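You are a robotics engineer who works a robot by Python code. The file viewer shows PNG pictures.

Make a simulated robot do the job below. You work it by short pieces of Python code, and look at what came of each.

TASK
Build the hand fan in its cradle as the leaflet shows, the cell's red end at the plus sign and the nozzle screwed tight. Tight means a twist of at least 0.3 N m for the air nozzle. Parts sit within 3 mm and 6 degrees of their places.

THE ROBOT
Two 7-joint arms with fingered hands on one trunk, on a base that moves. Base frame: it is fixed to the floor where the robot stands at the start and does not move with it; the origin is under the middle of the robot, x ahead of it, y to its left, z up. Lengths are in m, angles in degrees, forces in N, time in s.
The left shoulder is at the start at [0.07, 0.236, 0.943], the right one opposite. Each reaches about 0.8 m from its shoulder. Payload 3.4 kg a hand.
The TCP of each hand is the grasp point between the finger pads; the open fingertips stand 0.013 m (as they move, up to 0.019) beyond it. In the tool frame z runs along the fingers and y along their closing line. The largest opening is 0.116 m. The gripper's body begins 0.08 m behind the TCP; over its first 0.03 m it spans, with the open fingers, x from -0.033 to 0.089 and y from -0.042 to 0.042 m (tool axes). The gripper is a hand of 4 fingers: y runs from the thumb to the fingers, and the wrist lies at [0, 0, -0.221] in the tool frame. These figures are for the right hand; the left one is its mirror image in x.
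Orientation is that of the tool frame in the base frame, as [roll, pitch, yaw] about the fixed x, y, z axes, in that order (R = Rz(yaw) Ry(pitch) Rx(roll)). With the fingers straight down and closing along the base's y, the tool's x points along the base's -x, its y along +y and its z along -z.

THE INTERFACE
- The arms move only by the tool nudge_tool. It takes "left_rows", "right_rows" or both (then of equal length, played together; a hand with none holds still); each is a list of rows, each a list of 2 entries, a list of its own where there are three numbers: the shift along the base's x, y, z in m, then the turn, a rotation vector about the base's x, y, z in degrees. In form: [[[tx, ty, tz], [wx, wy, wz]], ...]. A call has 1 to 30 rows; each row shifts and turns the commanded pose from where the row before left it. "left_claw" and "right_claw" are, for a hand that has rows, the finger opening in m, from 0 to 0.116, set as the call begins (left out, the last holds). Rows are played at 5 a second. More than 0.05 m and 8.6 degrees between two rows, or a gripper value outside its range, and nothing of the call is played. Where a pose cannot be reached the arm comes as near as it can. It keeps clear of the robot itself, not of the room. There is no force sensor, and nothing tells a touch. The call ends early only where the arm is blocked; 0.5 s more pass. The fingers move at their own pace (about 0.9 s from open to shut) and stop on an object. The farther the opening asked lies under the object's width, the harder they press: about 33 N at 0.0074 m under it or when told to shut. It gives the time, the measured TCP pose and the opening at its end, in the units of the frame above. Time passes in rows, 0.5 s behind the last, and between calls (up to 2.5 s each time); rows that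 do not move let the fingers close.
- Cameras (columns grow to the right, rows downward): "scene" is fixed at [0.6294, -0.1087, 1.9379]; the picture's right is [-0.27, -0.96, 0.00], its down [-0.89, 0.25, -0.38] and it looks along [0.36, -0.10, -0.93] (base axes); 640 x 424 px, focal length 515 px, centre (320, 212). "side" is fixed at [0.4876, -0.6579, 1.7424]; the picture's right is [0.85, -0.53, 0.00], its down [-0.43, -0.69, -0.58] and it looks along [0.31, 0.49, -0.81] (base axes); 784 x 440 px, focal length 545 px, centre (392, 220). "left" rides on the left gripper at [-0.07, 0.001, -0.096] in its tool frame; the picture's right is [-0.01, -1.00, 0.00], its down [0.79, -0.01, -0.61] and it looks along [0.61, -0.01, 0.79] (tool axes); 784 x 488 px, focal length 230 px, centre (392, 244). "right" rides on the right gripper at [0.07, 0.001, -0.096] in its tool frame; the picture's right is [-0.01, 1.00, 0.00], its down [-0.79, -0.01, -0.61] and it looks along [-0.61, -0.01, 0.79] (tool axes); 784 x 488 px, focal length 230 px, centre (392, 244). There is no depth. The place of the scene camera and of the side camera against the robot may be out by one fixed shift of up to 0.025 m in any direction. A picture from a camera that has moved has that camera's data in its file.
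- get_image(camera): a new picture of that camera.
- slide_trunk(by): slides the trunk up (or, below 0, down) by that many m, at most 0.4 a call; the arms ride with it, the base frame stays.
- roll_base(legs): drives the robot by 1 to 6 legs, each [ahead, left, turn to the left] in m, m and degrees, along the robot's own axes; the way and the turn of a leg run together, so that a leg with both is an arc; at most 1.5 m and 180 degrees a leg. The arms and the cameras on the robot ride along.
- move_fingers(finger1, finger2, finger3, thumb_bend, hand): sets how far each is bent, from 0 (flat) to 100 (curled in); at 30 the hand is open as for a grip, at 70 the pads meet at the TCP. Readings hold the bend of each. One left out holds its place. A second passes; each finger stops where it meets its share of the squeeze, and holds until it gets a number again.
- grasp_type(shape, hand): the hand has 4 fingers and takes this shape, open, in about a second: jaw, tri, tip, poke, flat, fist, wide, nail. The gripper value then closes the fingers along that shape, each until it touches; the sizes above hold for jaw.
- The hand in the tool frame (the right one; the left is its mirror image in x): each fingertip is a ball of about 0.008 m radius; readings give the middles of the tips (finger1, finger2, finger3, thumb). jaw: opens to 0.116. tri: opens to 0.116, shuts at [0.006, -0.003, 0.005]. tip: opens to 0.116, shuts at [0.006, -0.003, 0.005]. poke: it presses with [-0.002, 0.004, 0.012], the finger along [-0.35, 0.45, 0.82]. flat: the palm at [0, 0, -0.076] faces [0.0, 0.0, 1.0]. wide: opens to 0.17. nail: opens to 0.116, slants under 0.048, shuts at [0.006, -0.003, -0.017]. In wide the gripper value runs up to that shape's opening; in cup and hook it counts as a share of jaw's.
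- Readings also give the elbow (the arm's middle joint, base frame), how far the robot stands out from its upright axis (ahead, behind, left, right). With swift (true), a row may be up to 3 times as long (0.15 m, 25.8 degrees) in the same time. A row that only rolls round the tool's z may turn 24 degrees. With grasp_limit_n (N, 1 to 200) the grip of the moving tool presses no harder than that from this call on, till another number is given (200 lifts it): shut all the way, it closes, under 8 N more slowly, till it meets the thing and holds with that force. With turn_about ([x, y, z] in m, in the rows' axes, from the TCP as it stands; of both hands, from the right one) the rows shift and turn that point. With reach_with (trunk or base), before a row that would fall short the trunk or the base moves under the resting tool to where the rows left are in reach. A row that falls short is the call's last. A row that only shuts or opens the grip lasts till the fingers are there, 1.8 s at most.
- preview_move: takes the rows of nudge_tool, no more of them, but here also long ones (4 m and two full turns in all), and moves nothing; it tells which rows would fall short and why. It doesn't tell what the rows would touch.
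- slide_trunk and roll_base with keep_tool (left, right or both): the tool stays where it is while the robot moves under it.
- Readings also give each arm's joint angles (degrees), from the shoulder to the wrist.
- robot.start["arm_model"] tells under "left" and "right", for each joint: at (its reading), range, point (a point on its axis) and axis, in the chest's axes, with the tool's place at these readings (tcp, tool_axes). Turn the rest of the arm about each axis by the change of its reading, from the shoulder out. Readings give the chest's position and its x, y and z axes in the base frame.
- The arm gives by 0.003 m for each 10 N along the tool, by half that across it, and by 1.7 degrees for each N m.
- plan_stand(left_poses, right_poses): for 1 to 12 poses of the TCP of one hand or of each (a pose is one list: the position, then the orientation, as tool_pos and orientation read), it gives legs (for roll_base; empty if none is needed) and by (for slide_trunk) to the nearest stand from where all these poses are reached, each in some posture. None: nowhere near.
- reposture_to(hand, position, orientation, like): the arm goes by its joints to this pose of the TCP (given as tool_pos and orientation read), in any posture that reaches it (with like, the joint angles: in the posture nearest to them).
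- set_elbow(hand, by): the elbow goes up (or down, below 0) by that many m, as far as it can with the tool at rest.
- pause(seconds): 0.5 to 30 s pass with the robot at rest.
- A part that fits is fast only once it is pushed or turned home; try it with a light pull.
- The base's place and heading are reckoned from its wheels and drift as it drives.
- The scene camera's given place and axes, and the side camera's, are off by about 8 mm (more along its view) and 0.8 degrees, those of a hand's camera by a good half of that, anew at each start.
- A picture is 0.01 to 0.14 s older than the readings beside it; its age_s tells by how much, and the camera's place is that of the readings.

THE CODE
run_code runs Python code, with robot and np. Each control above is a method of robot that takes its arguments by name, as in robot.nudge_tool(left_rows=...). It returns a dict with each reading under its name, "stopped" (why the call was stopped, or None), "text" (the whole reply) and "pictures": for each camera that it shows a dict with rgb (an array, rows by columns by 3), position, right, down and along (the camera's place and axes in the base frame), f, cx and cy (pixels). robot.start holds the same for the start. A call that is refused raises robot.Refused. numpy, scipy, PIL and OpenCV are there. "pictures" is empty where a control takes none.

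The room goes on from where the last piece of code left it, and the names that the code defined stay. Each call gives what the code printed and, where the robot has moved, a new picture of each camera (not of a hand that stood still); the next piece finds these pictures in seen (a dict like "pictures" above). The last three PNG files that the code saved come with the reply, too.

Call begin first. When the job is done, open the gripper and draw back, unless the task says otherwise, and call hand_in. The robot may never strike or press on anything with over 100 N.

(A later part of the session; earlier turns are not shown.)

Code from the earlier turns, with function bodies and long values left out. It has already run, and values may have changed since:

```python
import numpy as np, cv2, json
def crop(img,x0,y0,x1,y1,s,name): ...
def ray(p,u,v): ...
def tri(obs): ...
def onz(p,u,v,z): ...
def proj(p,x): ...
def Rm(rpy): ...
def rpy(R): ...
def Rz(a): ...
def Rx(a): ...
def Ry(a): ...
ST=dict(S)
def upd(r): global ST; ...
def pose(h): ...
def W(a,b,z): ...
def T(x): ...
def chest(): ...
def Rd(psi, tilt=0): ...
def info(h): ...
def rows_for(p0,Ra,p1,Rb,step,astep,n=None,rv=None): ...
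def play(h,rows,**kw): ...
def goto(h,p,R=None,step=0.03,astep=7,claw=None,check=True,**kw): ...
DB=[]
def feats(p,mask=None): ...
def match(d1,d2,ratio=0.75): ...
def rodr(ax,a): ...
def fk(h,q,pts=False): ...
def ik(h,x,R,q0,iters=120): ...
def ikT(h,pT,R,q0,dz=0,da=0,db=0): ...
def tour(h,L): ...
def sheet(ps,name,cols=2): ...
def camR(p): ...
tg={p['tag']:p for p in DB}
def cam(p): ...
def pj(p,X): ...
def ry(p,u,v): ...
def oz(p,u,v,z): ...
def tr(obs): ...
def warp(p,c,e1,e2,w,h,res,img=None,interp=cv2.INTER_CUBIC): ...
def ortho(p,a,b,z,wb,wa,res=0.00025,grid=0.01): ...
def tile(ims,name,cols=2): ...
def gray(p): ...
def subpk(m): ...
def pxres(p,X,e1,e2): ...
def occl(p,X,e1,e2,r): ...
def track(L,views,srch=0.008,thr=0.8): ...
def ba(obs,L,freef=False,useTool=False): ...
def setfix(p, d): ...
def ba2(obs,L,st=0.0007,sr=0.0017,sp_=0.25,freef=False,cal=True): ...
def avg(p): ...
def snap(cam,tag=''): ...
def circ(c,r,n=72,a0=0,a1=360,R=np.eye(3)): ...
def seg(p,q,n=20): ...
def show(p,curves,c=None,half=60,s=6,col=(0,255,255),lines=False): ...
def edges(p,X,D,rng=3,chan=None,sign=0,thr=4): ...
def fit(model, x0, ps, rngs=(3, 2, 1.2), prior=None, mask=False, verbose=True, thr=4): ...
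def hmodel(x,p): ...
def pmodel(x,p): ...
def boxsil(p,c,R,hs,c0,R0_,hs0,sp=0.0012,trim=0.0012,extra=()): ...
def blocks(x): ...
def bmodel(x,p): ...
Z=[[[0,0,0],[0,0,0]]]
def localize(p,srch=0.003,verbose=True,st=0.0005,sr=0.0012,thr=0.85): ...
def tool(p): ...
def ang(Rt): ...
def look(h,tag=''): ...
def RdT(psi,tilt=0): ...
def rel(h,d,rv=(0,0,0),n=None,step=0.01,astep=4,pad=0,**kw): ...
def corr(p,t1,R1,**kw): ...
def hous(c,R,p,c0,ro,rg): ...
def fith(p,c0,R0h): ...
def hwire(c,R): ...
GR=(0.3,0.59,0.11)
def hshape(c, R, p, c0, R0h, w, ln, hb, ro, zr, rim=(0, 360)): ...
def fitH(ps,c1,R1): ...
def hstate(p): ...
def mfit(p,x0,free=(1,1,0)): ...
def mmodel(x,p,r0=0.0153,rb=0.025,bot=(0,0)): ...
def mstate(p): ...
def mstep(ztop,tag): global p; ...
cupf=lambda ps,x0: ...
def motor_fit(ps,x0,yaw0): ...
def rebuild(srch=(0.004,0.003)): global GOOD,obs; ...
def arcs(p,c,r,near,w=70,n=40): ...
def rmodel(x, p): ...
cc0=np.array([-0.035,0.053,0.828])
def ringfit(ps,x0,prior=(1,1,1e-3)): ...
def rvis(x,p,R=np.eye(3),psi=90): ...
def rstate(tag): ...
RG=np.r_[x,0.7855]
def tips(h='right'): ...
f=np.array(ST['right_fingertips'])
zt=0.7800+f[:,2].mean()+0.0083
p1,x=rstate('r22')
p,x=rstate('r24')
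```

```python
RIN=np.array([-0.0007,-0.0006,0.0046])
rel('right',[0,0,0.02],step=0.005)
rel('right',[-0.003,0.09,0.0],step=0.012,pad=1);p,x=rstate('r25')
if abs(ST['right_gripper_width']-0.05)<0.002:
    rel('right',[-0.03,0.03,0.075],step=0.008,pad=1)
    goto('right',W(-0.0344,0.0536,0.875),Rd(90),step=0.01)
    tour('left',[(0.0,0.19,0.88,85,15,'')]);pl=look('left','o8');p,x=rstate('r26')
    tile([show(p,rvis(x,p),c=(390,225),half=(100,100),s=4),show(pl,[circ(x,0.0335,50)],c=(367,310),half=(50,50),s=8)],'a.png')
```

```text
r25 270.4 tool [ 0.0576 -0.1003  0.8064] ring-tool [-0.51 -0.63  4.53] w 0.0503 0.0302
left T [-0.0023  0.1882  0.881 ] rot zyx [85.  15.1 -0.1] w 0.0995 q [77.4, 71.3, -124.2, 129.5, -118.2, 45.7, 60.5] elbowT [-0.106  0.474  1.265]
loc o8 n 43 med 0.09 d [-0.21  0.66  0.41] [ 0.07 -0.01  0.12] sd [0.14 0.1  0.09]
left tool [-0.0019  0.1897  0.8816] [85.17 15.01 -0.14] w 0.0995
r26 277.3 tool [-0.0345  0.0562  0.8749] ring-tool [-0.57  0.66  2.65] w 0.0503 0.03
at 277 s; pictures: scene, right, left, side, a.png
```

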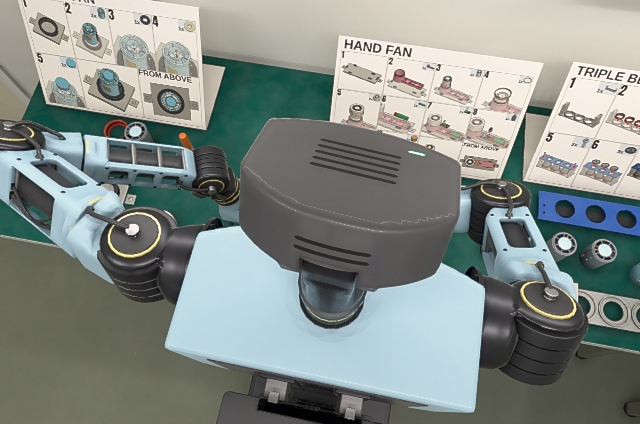

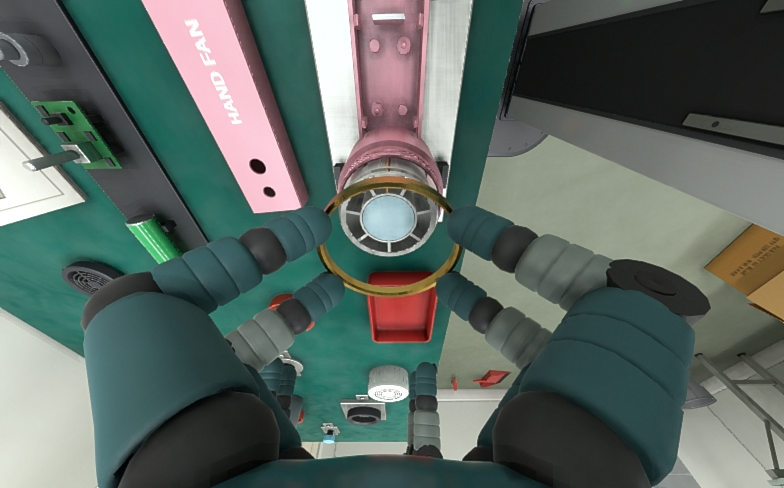

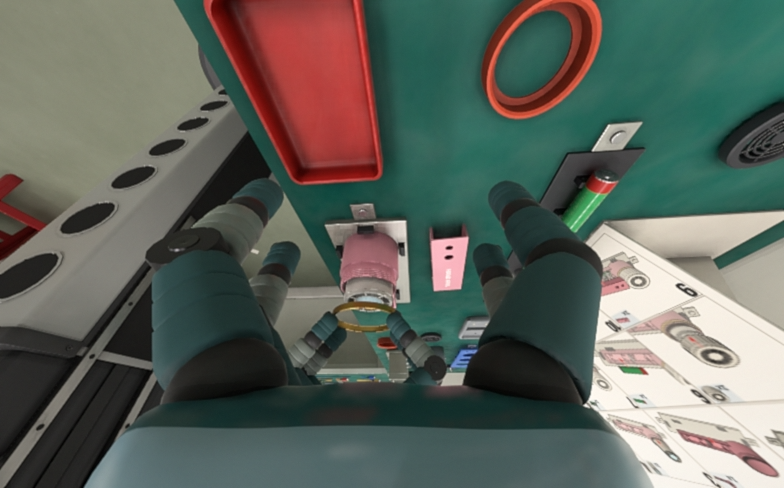

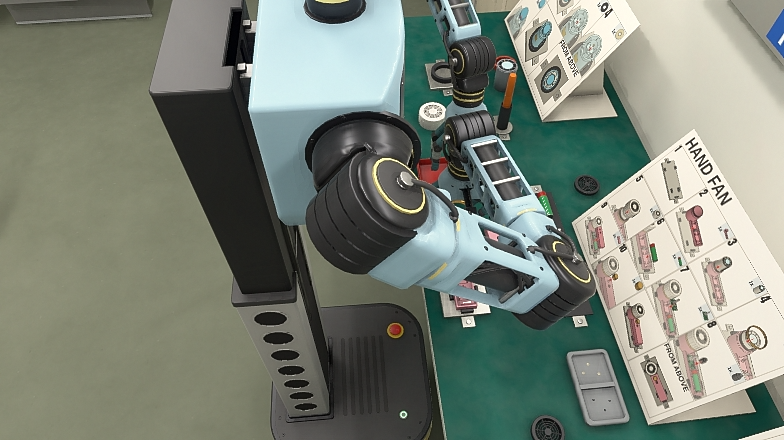

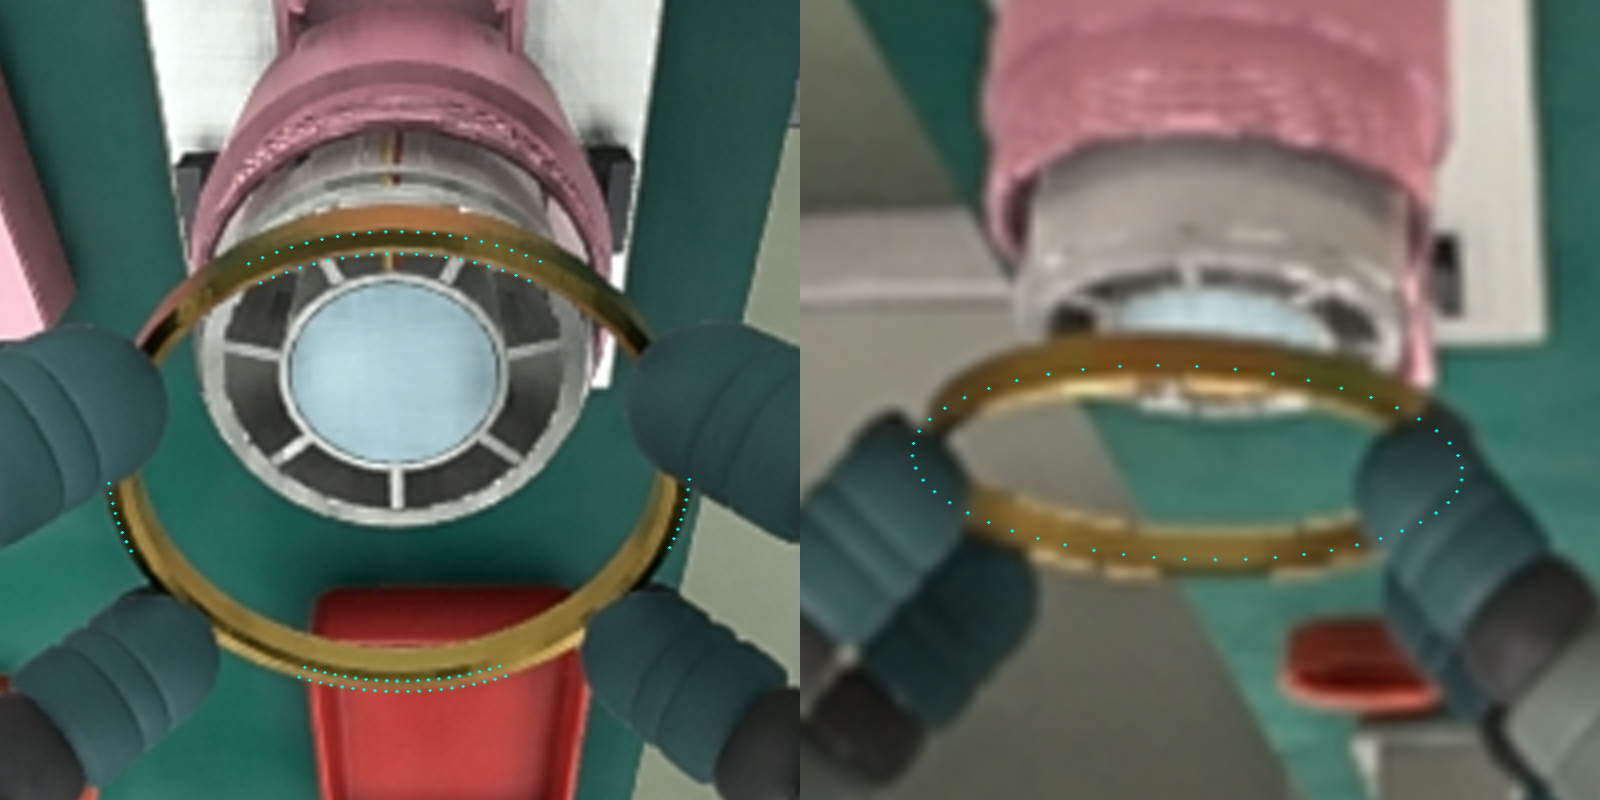

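```python
RIN=np.array([-0.0006,-0.0006,0.0046])
def cupnow(p):
    s=fit(lambda x,q:[(*circ([x[0],x[1],0.8274],0.0328,40,*arcs(q,cc0,0,True,55)),GR,1)],[-0.0351,0.053],[p],rngs=(2,1.2),verbose=False)
    m=fit(lambda x,q:[(*circ([x[0],x[1],0.8578],0.0152,90),GR,-1)],[-0.0344,0.0518],[p],rngs=(3,1.2),verbose=False)
    t,R=tool(p);rg_=t+R@RdT(90).T@RIN
    print('cup',s,'motor',m,'ring',rg_,ang(R).round(2),tips());return s,m,rg_
s,m,rr=cupnow(p)
corr(p,np.array([-0.0350,0.0527,0.866])-RIN,RdT(90),step=0.005,pad=1);p=look('right','r27');s,m,rr=cupnow(p)
rel('right',np.array([-0.0350,0.0527,0.8525])-rr,step=0.004,pad=1);p=look('right','r28');s,m,rr=cupnow(p);pl=look('left','o9')
tile([show(p,[],c=(390,235),half=(80,80),s=5),show(pl,[circ(rr,0.0335,50)],c=(367,290),half=(50,50),s=8)],'a.png')
```

```text
cup [-0.0351  0.0526] motor [-0.0343  0.0519] ring [-0.0351  0.0556  0.8795] [89.85 -0.1  -0.25] w 0.0503 y [ 0.0304  0.0294 -0.0302 -0.03  ] z [-0.012  -0.0115 -0.0121 -0.0113]
loc r27 n 7 med 0.06 d [-0.28 -0.15  0.05] [0.01 0.02 0.06] sd [0.12 0.17 0.19]
right tool [-0.0344  0.053   0.8617] [90.41  0.45 -0.21] w 0.0503
cup [-0.0353  0.0526] motor [-0.0345  0.052 ] ring [-0.0351  0.0524  0.8663] [90.41  0.45 -0.21] w 0.0503 y [ 0.0304  0.0294 -0.0302 -0.03  ] z [-0.012  -0.0115 -0.0121 -0.0113]
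loc r28 n 6 med 0.06 d [ 0.81  0.35 -0.01] [ 0.02 -0.01  0.06] sd [0.12 0.17 0.23]
right tool [-0.0347  0.0526  0.848 ] [90.38  0.48 -0.22] w 0.0503
cup [-0.0354  0.0526] motor [-0.0346  0.0521] ring [-0.0354  0.0521  0.8526] [90.38  0.48 -0.22] w 0.0503 y [ 0.0304  0.0294 -0.0302 -0.03  ] z [-0.012  -0.0115 -0.0121 -0.0113]
loc o9 n 44 med 0.08 d [-0.24  0.48  0.21] [ 0.02 -0.02  0.07] sd [0.14 0.1  0.1 ]
left tool [-0.0022  0.1896  0.8814] [85.23 15.01 -0.07] w 0.0995
at 280 s; pictures: scene, right, side, a.png
```

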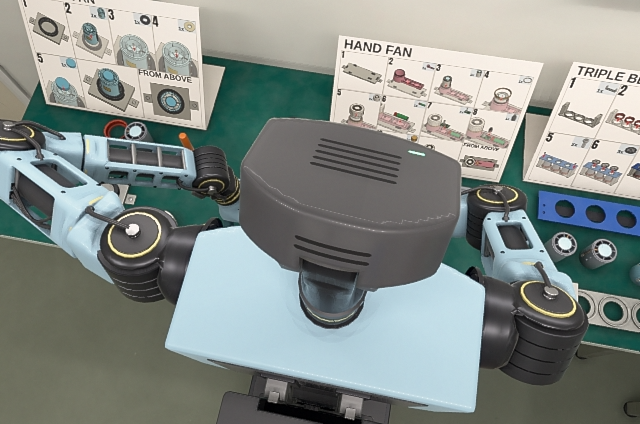

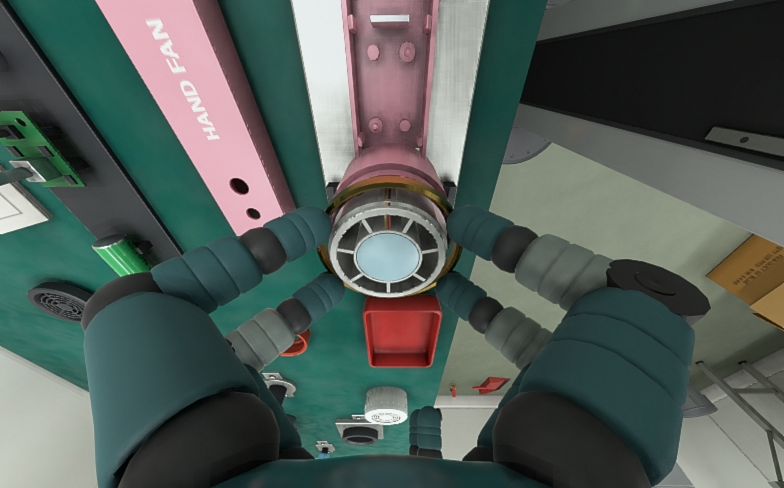

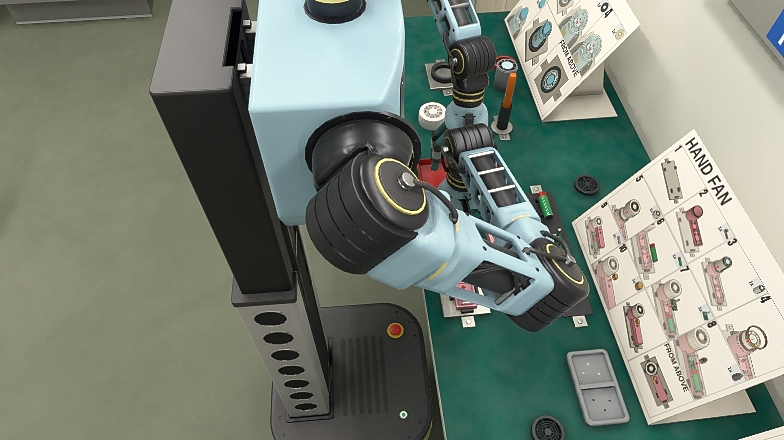

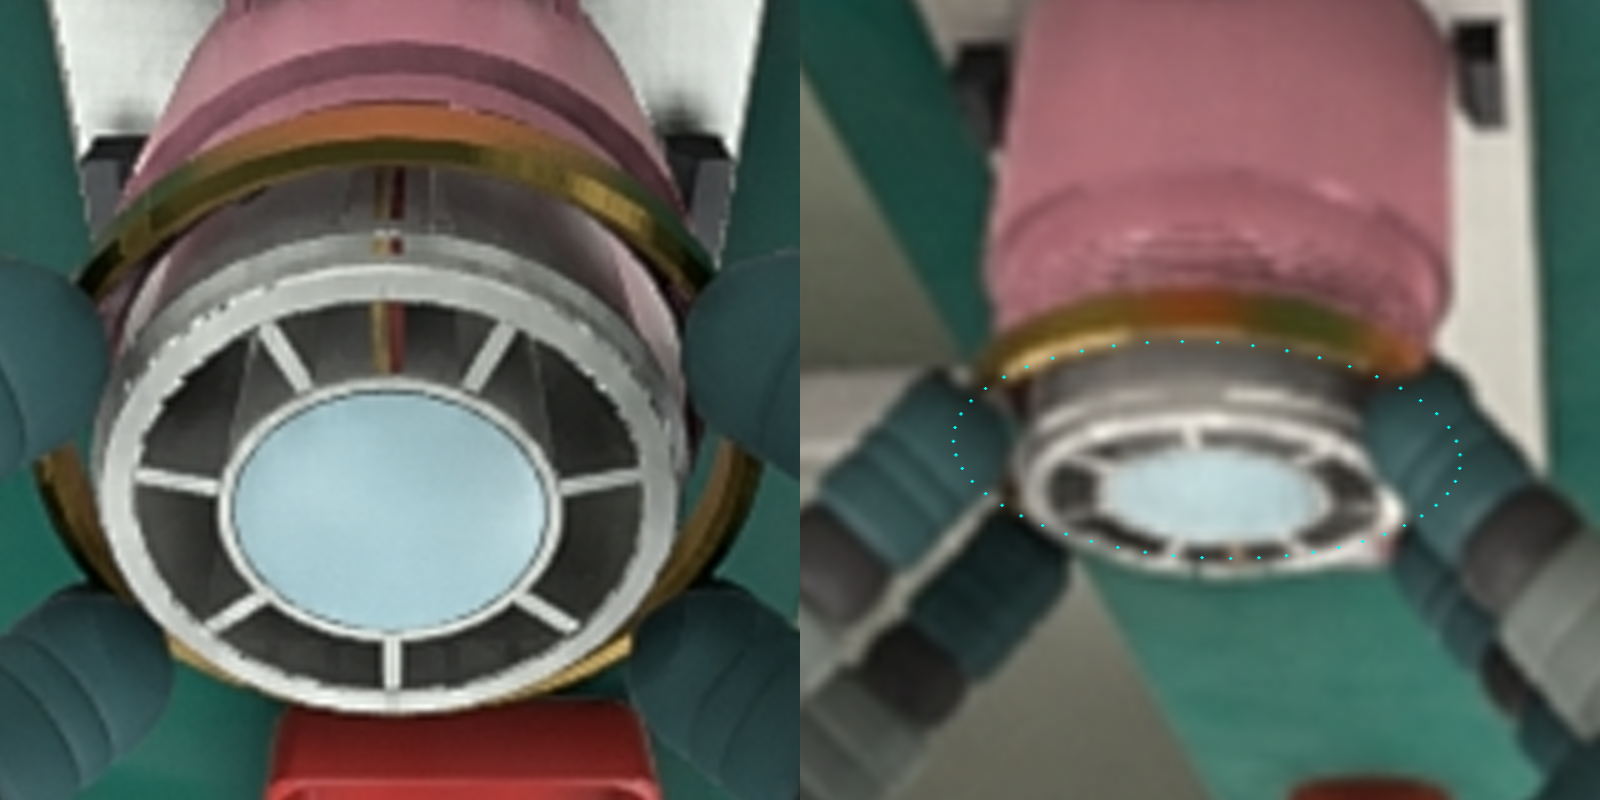

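```python
rel('right',[0,0.0002,-0.005],n=3,pad=1);p=look('right','r29');s,m,rr=cupnow(p);pl=look('left','o10')
ims=[show(p,[],c=(390,235),half=(80,80),s=5),show(pl,[circ(rr,0.0335,50)],c=(367,290),half=(50,50),s=8)]
rel('right',[0,0.0,-0.005],n=3,pad=1);p=look('right','r30');s,m,rr=cupnow(p);pl=look('left','o11')
tile(ims+[show(p,[],c=(390,235),half=(80,80),s=5),show(pl,[circ(rr,0.0335,50)],c=(367,290),half=(50,50),s=8)],'a.png')
```

```text
loc r29 n 5 med 0.03 d [-0.42  0.06 -0.  ] [0.   0.02 0.01] sd [0.2  0.18 0.21]
right tool [-0.0343  0.0532  0.8424] [90.29  0.48 -0.17] w 0.0503
cup [-0.0351  0.0527] motor [-0.0343  0.0522] ring [-0.0349  0.0527  0.847 ] [90.29  0.48 -0.17] w 0.0503 y [ 0.0304  0.03   -0.0302 -0.03  ] z [-0.012  -0.0118 -0.0121 -0.0113]
loc o10 n 44 med 0.07 d [-0.25  0.51  0.24] [ 0.02 -0.02  0.06] sd [0.14 0.1  0.09]
left tool [-0.0022  0.1895  0.8814] [85.23 15.   -0.08] w 0.0995
loc r30 n 4 med 0.04 d [ 0.34  0.43 -0.25] [ 0.01 -0.01  0.01] sd [0.2  0.18 0.2 ]
right tool [-0.0345  0.053   0.8375] [90.33  0.47 -0.19] w 0.0503
cup [-0.0352  0.0527] motor [-0.0344  0.0522] ring [-0.0351  0.0524  0.8422] [90.33  0.47 -0.19] w 0.0503 y [ 0.0304  0.03   -0.0302 -0.03  ] z [-0.012  -0.0118 -0.0121 -0.0113]
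loc o11 n 43 med 0.06 d [-0.27  0.5   0.25] [ 0.02 -0.02  0.06] sd [0.14 0.1  0.1 ]
left tool [-0.0022  0.1896  0.8814] [85.23 15.01 -0.07] w 0.0995
at 281 s; pictures: scene, right, side, a.png
```

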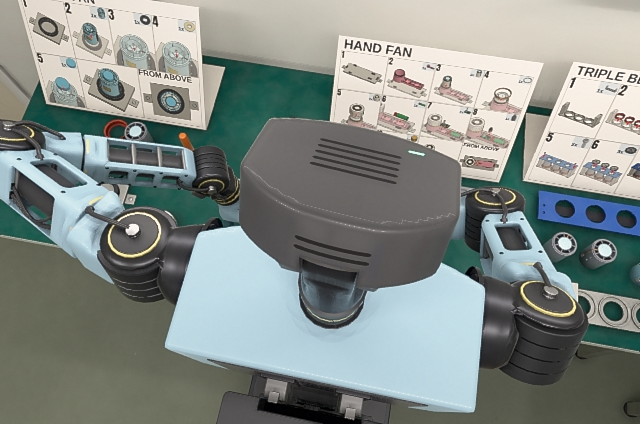

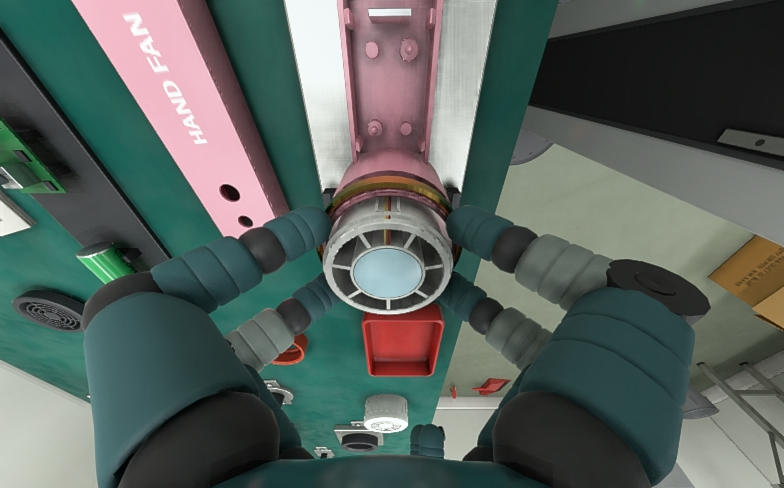

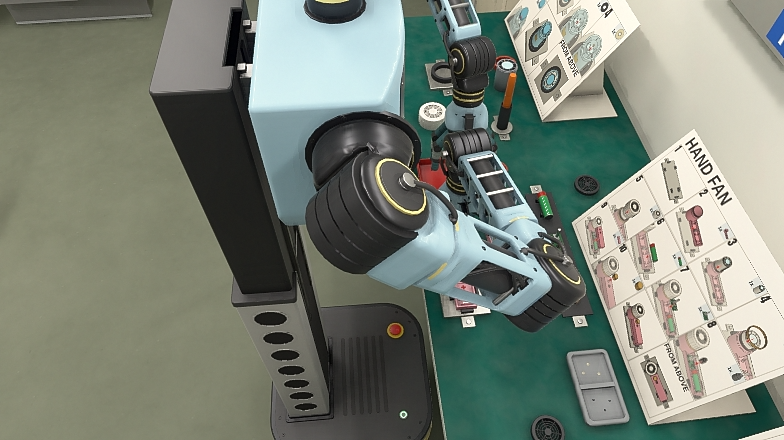

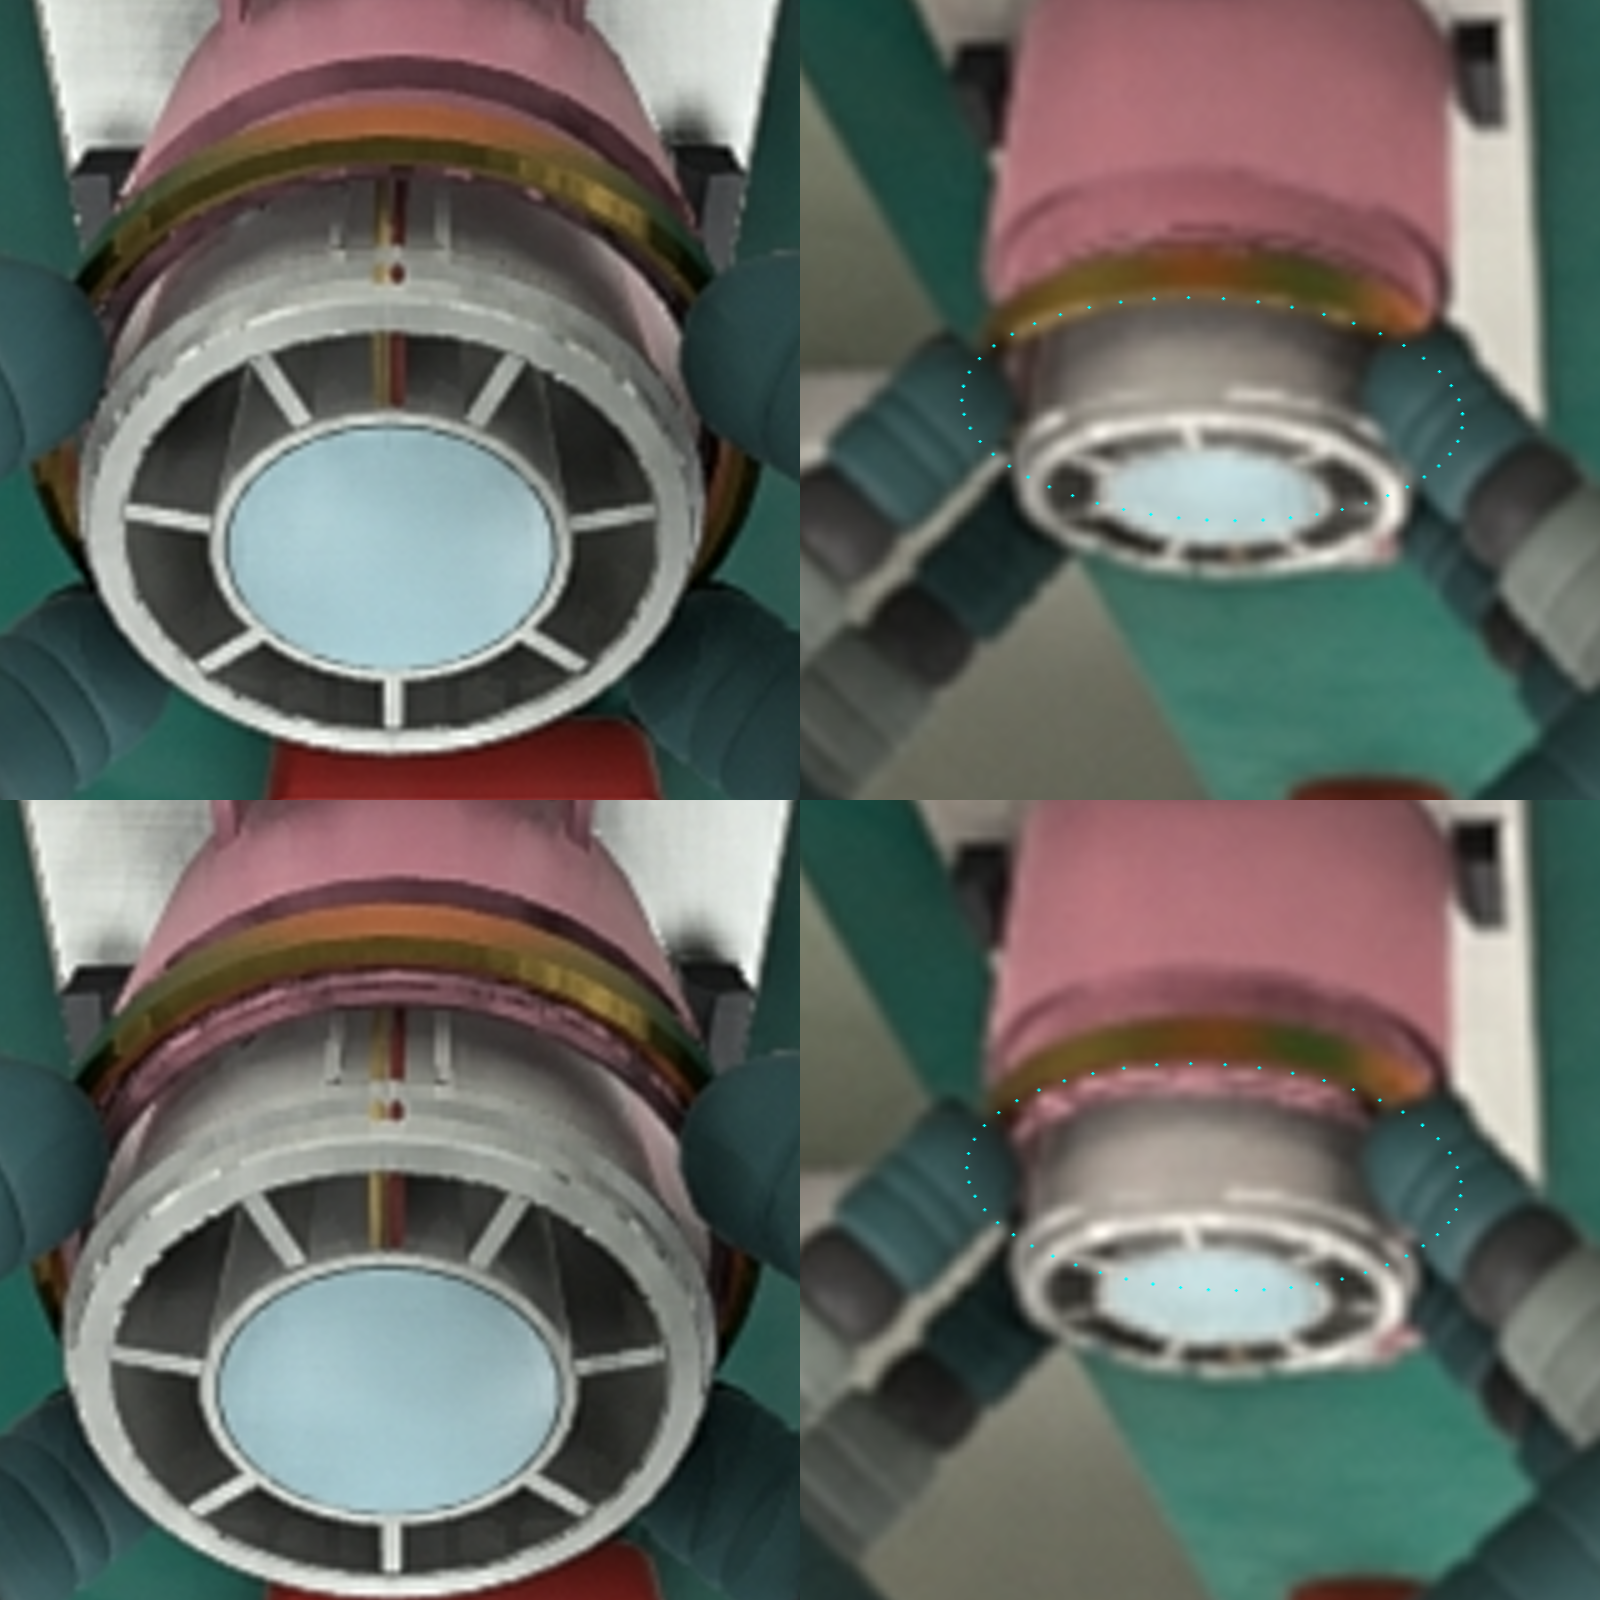

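```python
rel('right',[0,0.0,-0.0015],n=1,pad=1)
play('right',Z*5,right_claw=0.062)
rel('right',[0,0,0.05],step=0.012,pad=1);upd(robot.grasp_type(shape='jaw',hand='right'))
p=look('right','r31');pl=look('left','o12')
rr=np.array([-0.0352,0.0527,0.8274+0.0055])
tile([show(p,[circ(rr,0.0335,50)],c=rr,half=(57,57),s=7),show(pl,[circ(rr,0.0335,50)],c=rr,half=(57,57),s=7)],'a.png')
```

```text
loc r31 n 11 med 0.07 d [-0.28  0.71  0.15] [ 0.02  0.03 -0.01] sd [0.11 0.19 0.12]
right tool [-0.0342  0.0526  0.8848] [90.31  0.48  0.15] w 0.1153
loc o12 n 43 med 0.08 d [-0.27  0.52  0.22] [ 0.02 -0.02  0.07] sd [0.14 0.1  0.1 ]
left tool [-0.0022  0.1896  0.8814] [85.23 15.01 -0.08] w 0.0995
at 286 s; pictures: scene, right, side, a.png
```

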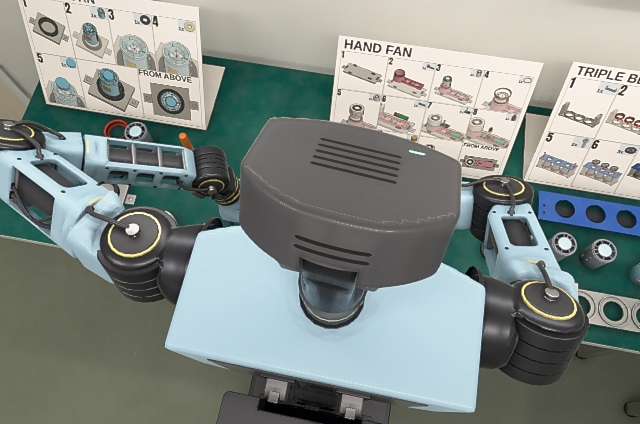

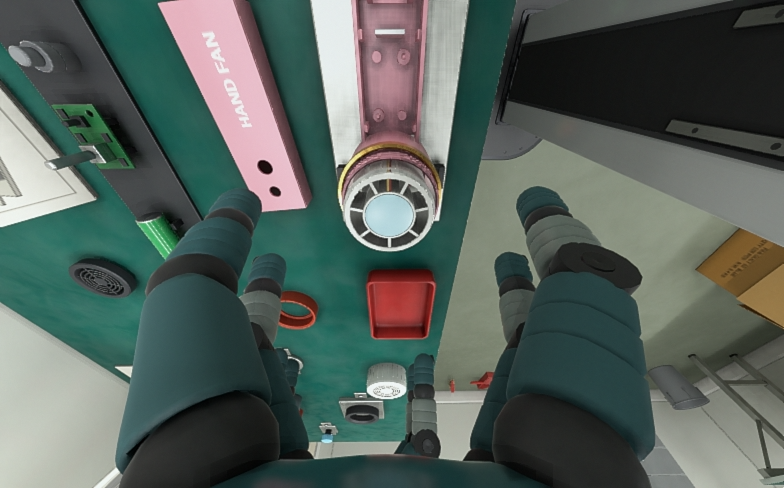

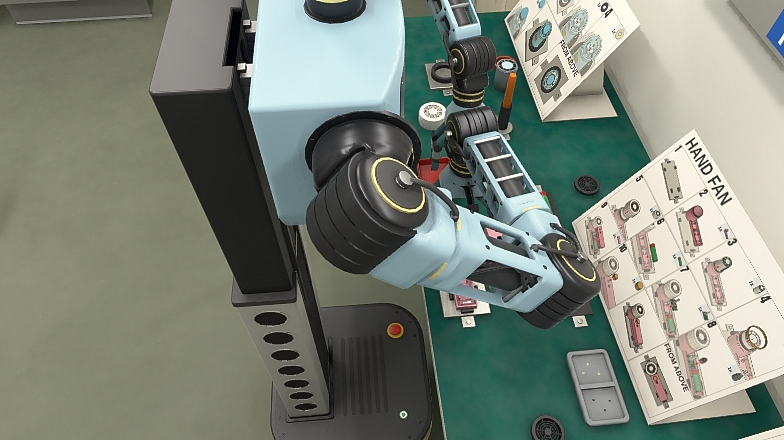

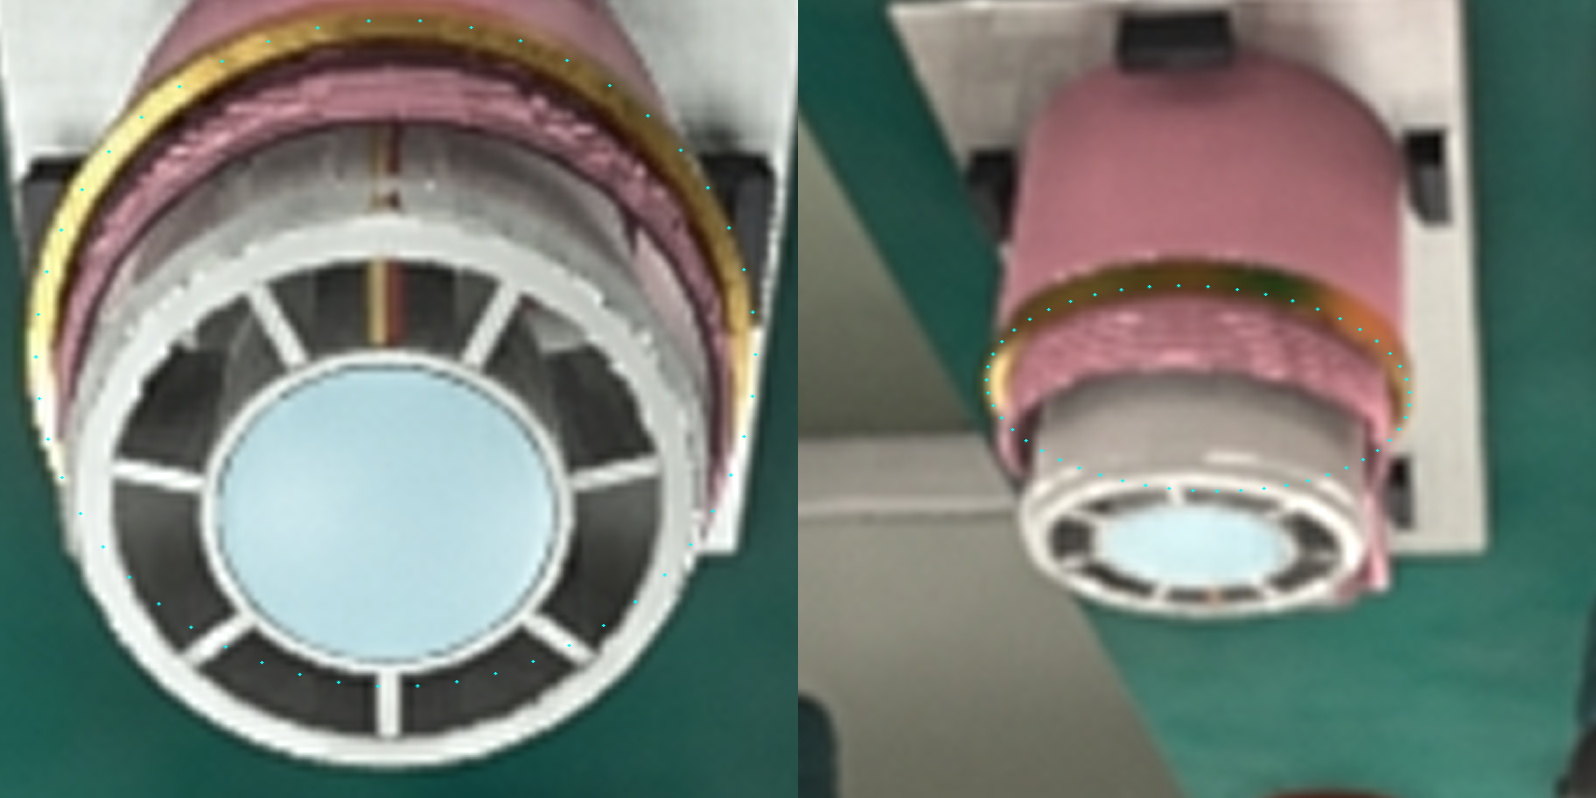

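```python
tour('right',[(-0.02,-0.05,0.90,90,0,''),(-0.02,-0.12,0.88,90,10,'')])
n0=len(DB)
goto('left',W(0.0,0.24,0.92),Rd(90),claw=0.10)
for a,b,z,psi,tl,t_ in [(-0.015,0.33,0.90,90,0,'n0'),(-0.015,0.33,0.89,150,0,'n1'),(-0.015,0.345,0.885,180,0,'n2')]:
    r=goto('left',W(a,b,z),Rd(psi,tl));info('left')
    if r: look('left',t_)
sheet(DB[n0:],'a.png')
```

```text
right T [-0.0204 -0.0484  0.9005] rot zyx [89.8 -0.2  0.3] w 0.1155 q [57.0, 27.9, -99.5, 121.7, -128.0, 85.3, 97.4] elbowT [-0.004 -0.352  1.163]
right T [-0.0199 -0.12    0.8812] rot zyx [ 90.  -10.1  -0. ] w 0.1155 q [55.5, 51.7, -102.7, 129.9, -132.6, 65.6, 85.7] elbowT [-0.063 -0.444  1.195]
left T [-0.0152  0.3314  0.8975] rot zyx [89.7 -0.1 -0.1] w 0.0995 q [79.3, 93.5, -122.5, 131.7, -121.9, 58.7, 47.6] elbowT [-0.207  0.504  1.293]
loc n0 n 13 med 0.15 d [-0.09 -0.15  0.14] [-0.04  0.01  0.07] sd [0.27 0.23 0.27]
left tool [-0.0155  0.3311  0.8979] [89.78 -0.1  -0.12] w 0.0995
left T [-0.0156  0.3302  0.8924] rot zyx [150.1  -0.1   0.3] w 0.0995 q [76.1, 92.3, -120.2, 130.6, -121.6, 57.6, 108.2] elbowT [-0.2    0.498  1.29 ]
loc n1 n 8 med 0.16 d [-0.61 -0.57  0.39] [ 0.05 -0.04  0.05] sd [0.25 0.2  0.26]
left tool [-0.0157  0.33    0.8921] [150.21  -0.13   0.17] w 0.0995
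left T [-0.0149  0.3445  0.8855] rot zyx [180.   -0.1   0.1] w 0.0995 q [74.2, 93.2, -119.3, 128.3, -121.2, 55.7, 135.5] elbowT [-0.202  0.501  1.29 ]
loc n2 n 38 med 0.15 d [-0.21  0.36 -0.33] [ 0.05  0.01 -0.03] sd [0.14 0.16 0.19]
left tool [-0.0154  0.3454  0.8852] [-179.99   -0.1    -0.05] w 0.0995
at 295 s; pictures: scene, right, left, side, a.png
```

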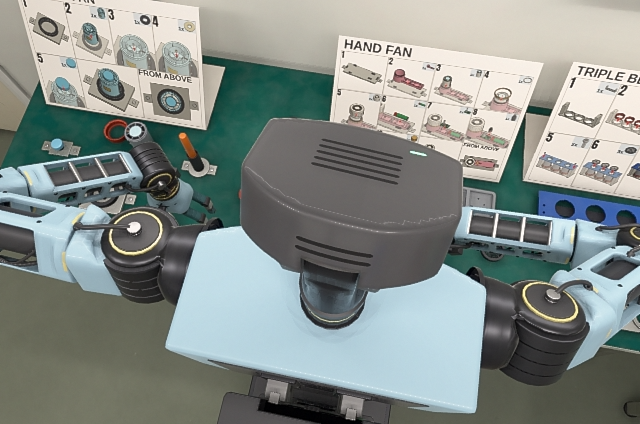

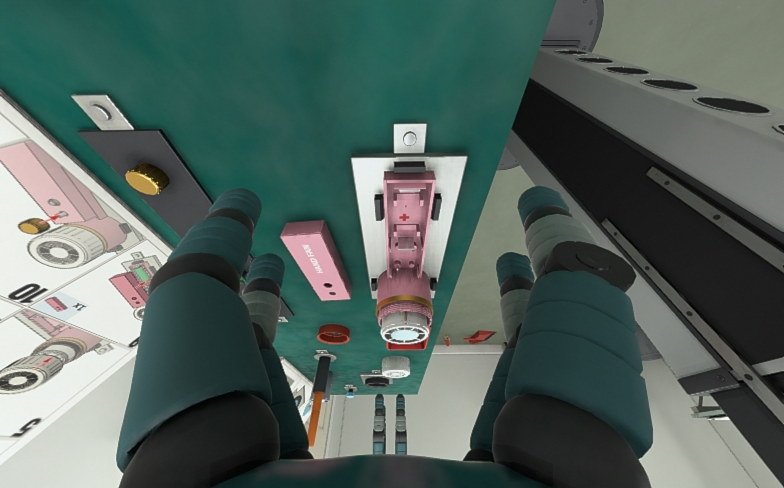

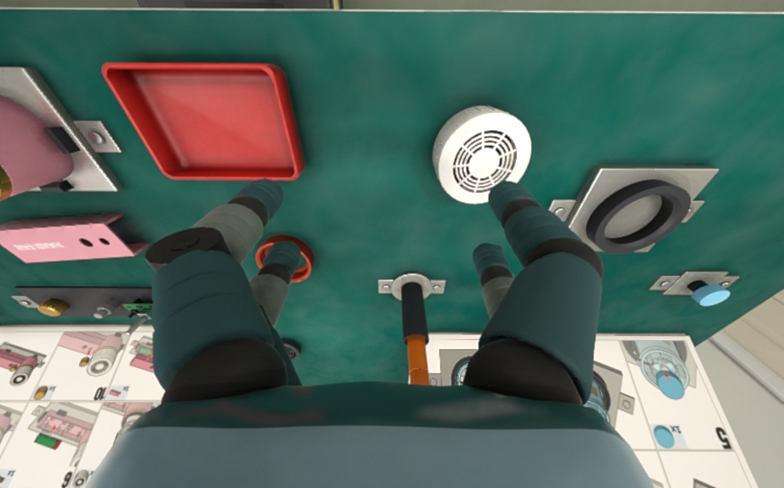

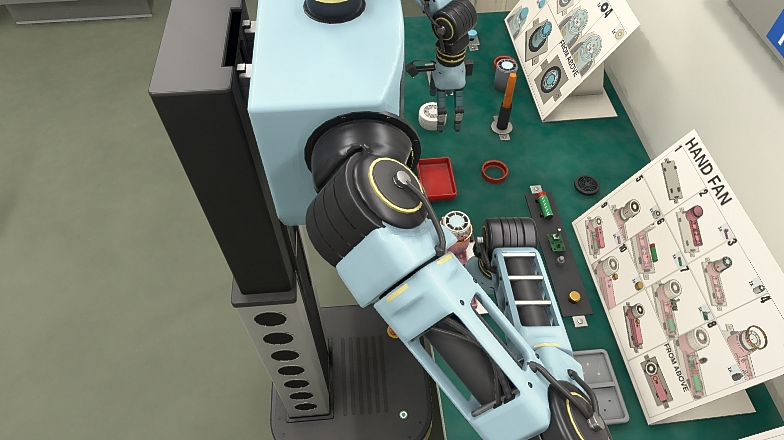

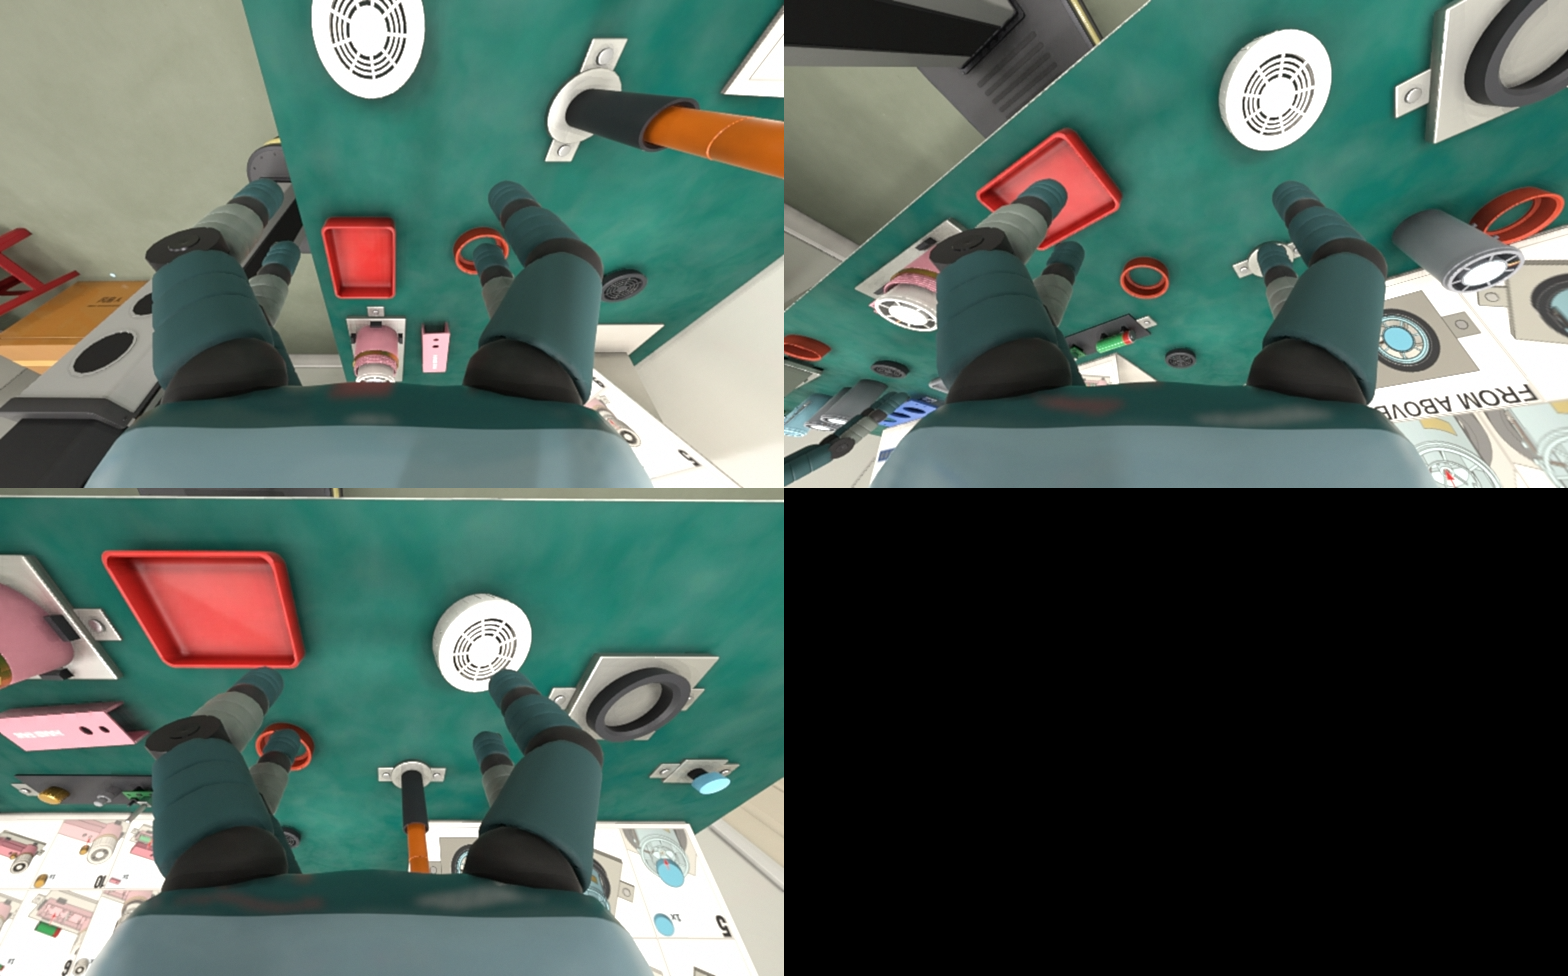

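```python
ns=[tg[t] for t in['n0','n1','n2']]
x,e=tr([(ns[0],366,26),(ns[1],1277-784,100),(ns[2],484,160)]);print(x,e)
nc0=x.copy()
nz=fit(lambda x,p:[(*circ(x[:3],x[3],50,*arcs(p,nc0,0,False,80)),GR,-1),(*circ(x[:3],x[4],90),GR,1),(*circ([x[0],x[1],0.780],x[5],30,*arcs(p,nc0,0,True,50)),GR,-1)],[*x,0.033,0.0225,0.0335],ns,rngs=(3,2,1.2),mask=True);print(nz*1e3)
tile([show(p,[circ(nz[:3],nz[3],50),circ(nz[:3],nz[4],40),circ([*nz[:2],0.78],nz[5],50)],c=nz[:3],half=75,s=5) for p in ns]+[ortho(ns[1],*nz[:3],0.075,0.075,0.0001)[:750,:750] if False else show(tg['c4'],[circ(nz[:3],nz[3],50)],c=nz[:3],half=25,s=15)],'a.png')
```

```text
[-0.0277  0.4169  0.807 ] [0.0018 0.0024 0.0013]
fit [-0.0273  0.4154  0.8108  0.0327  0.0225  0.0336] n 379 med 0.234
[-27.2718 415.4029 810.7879  32.7171  22.4896  33.6214]
at 295 s; pictures: a.png
```

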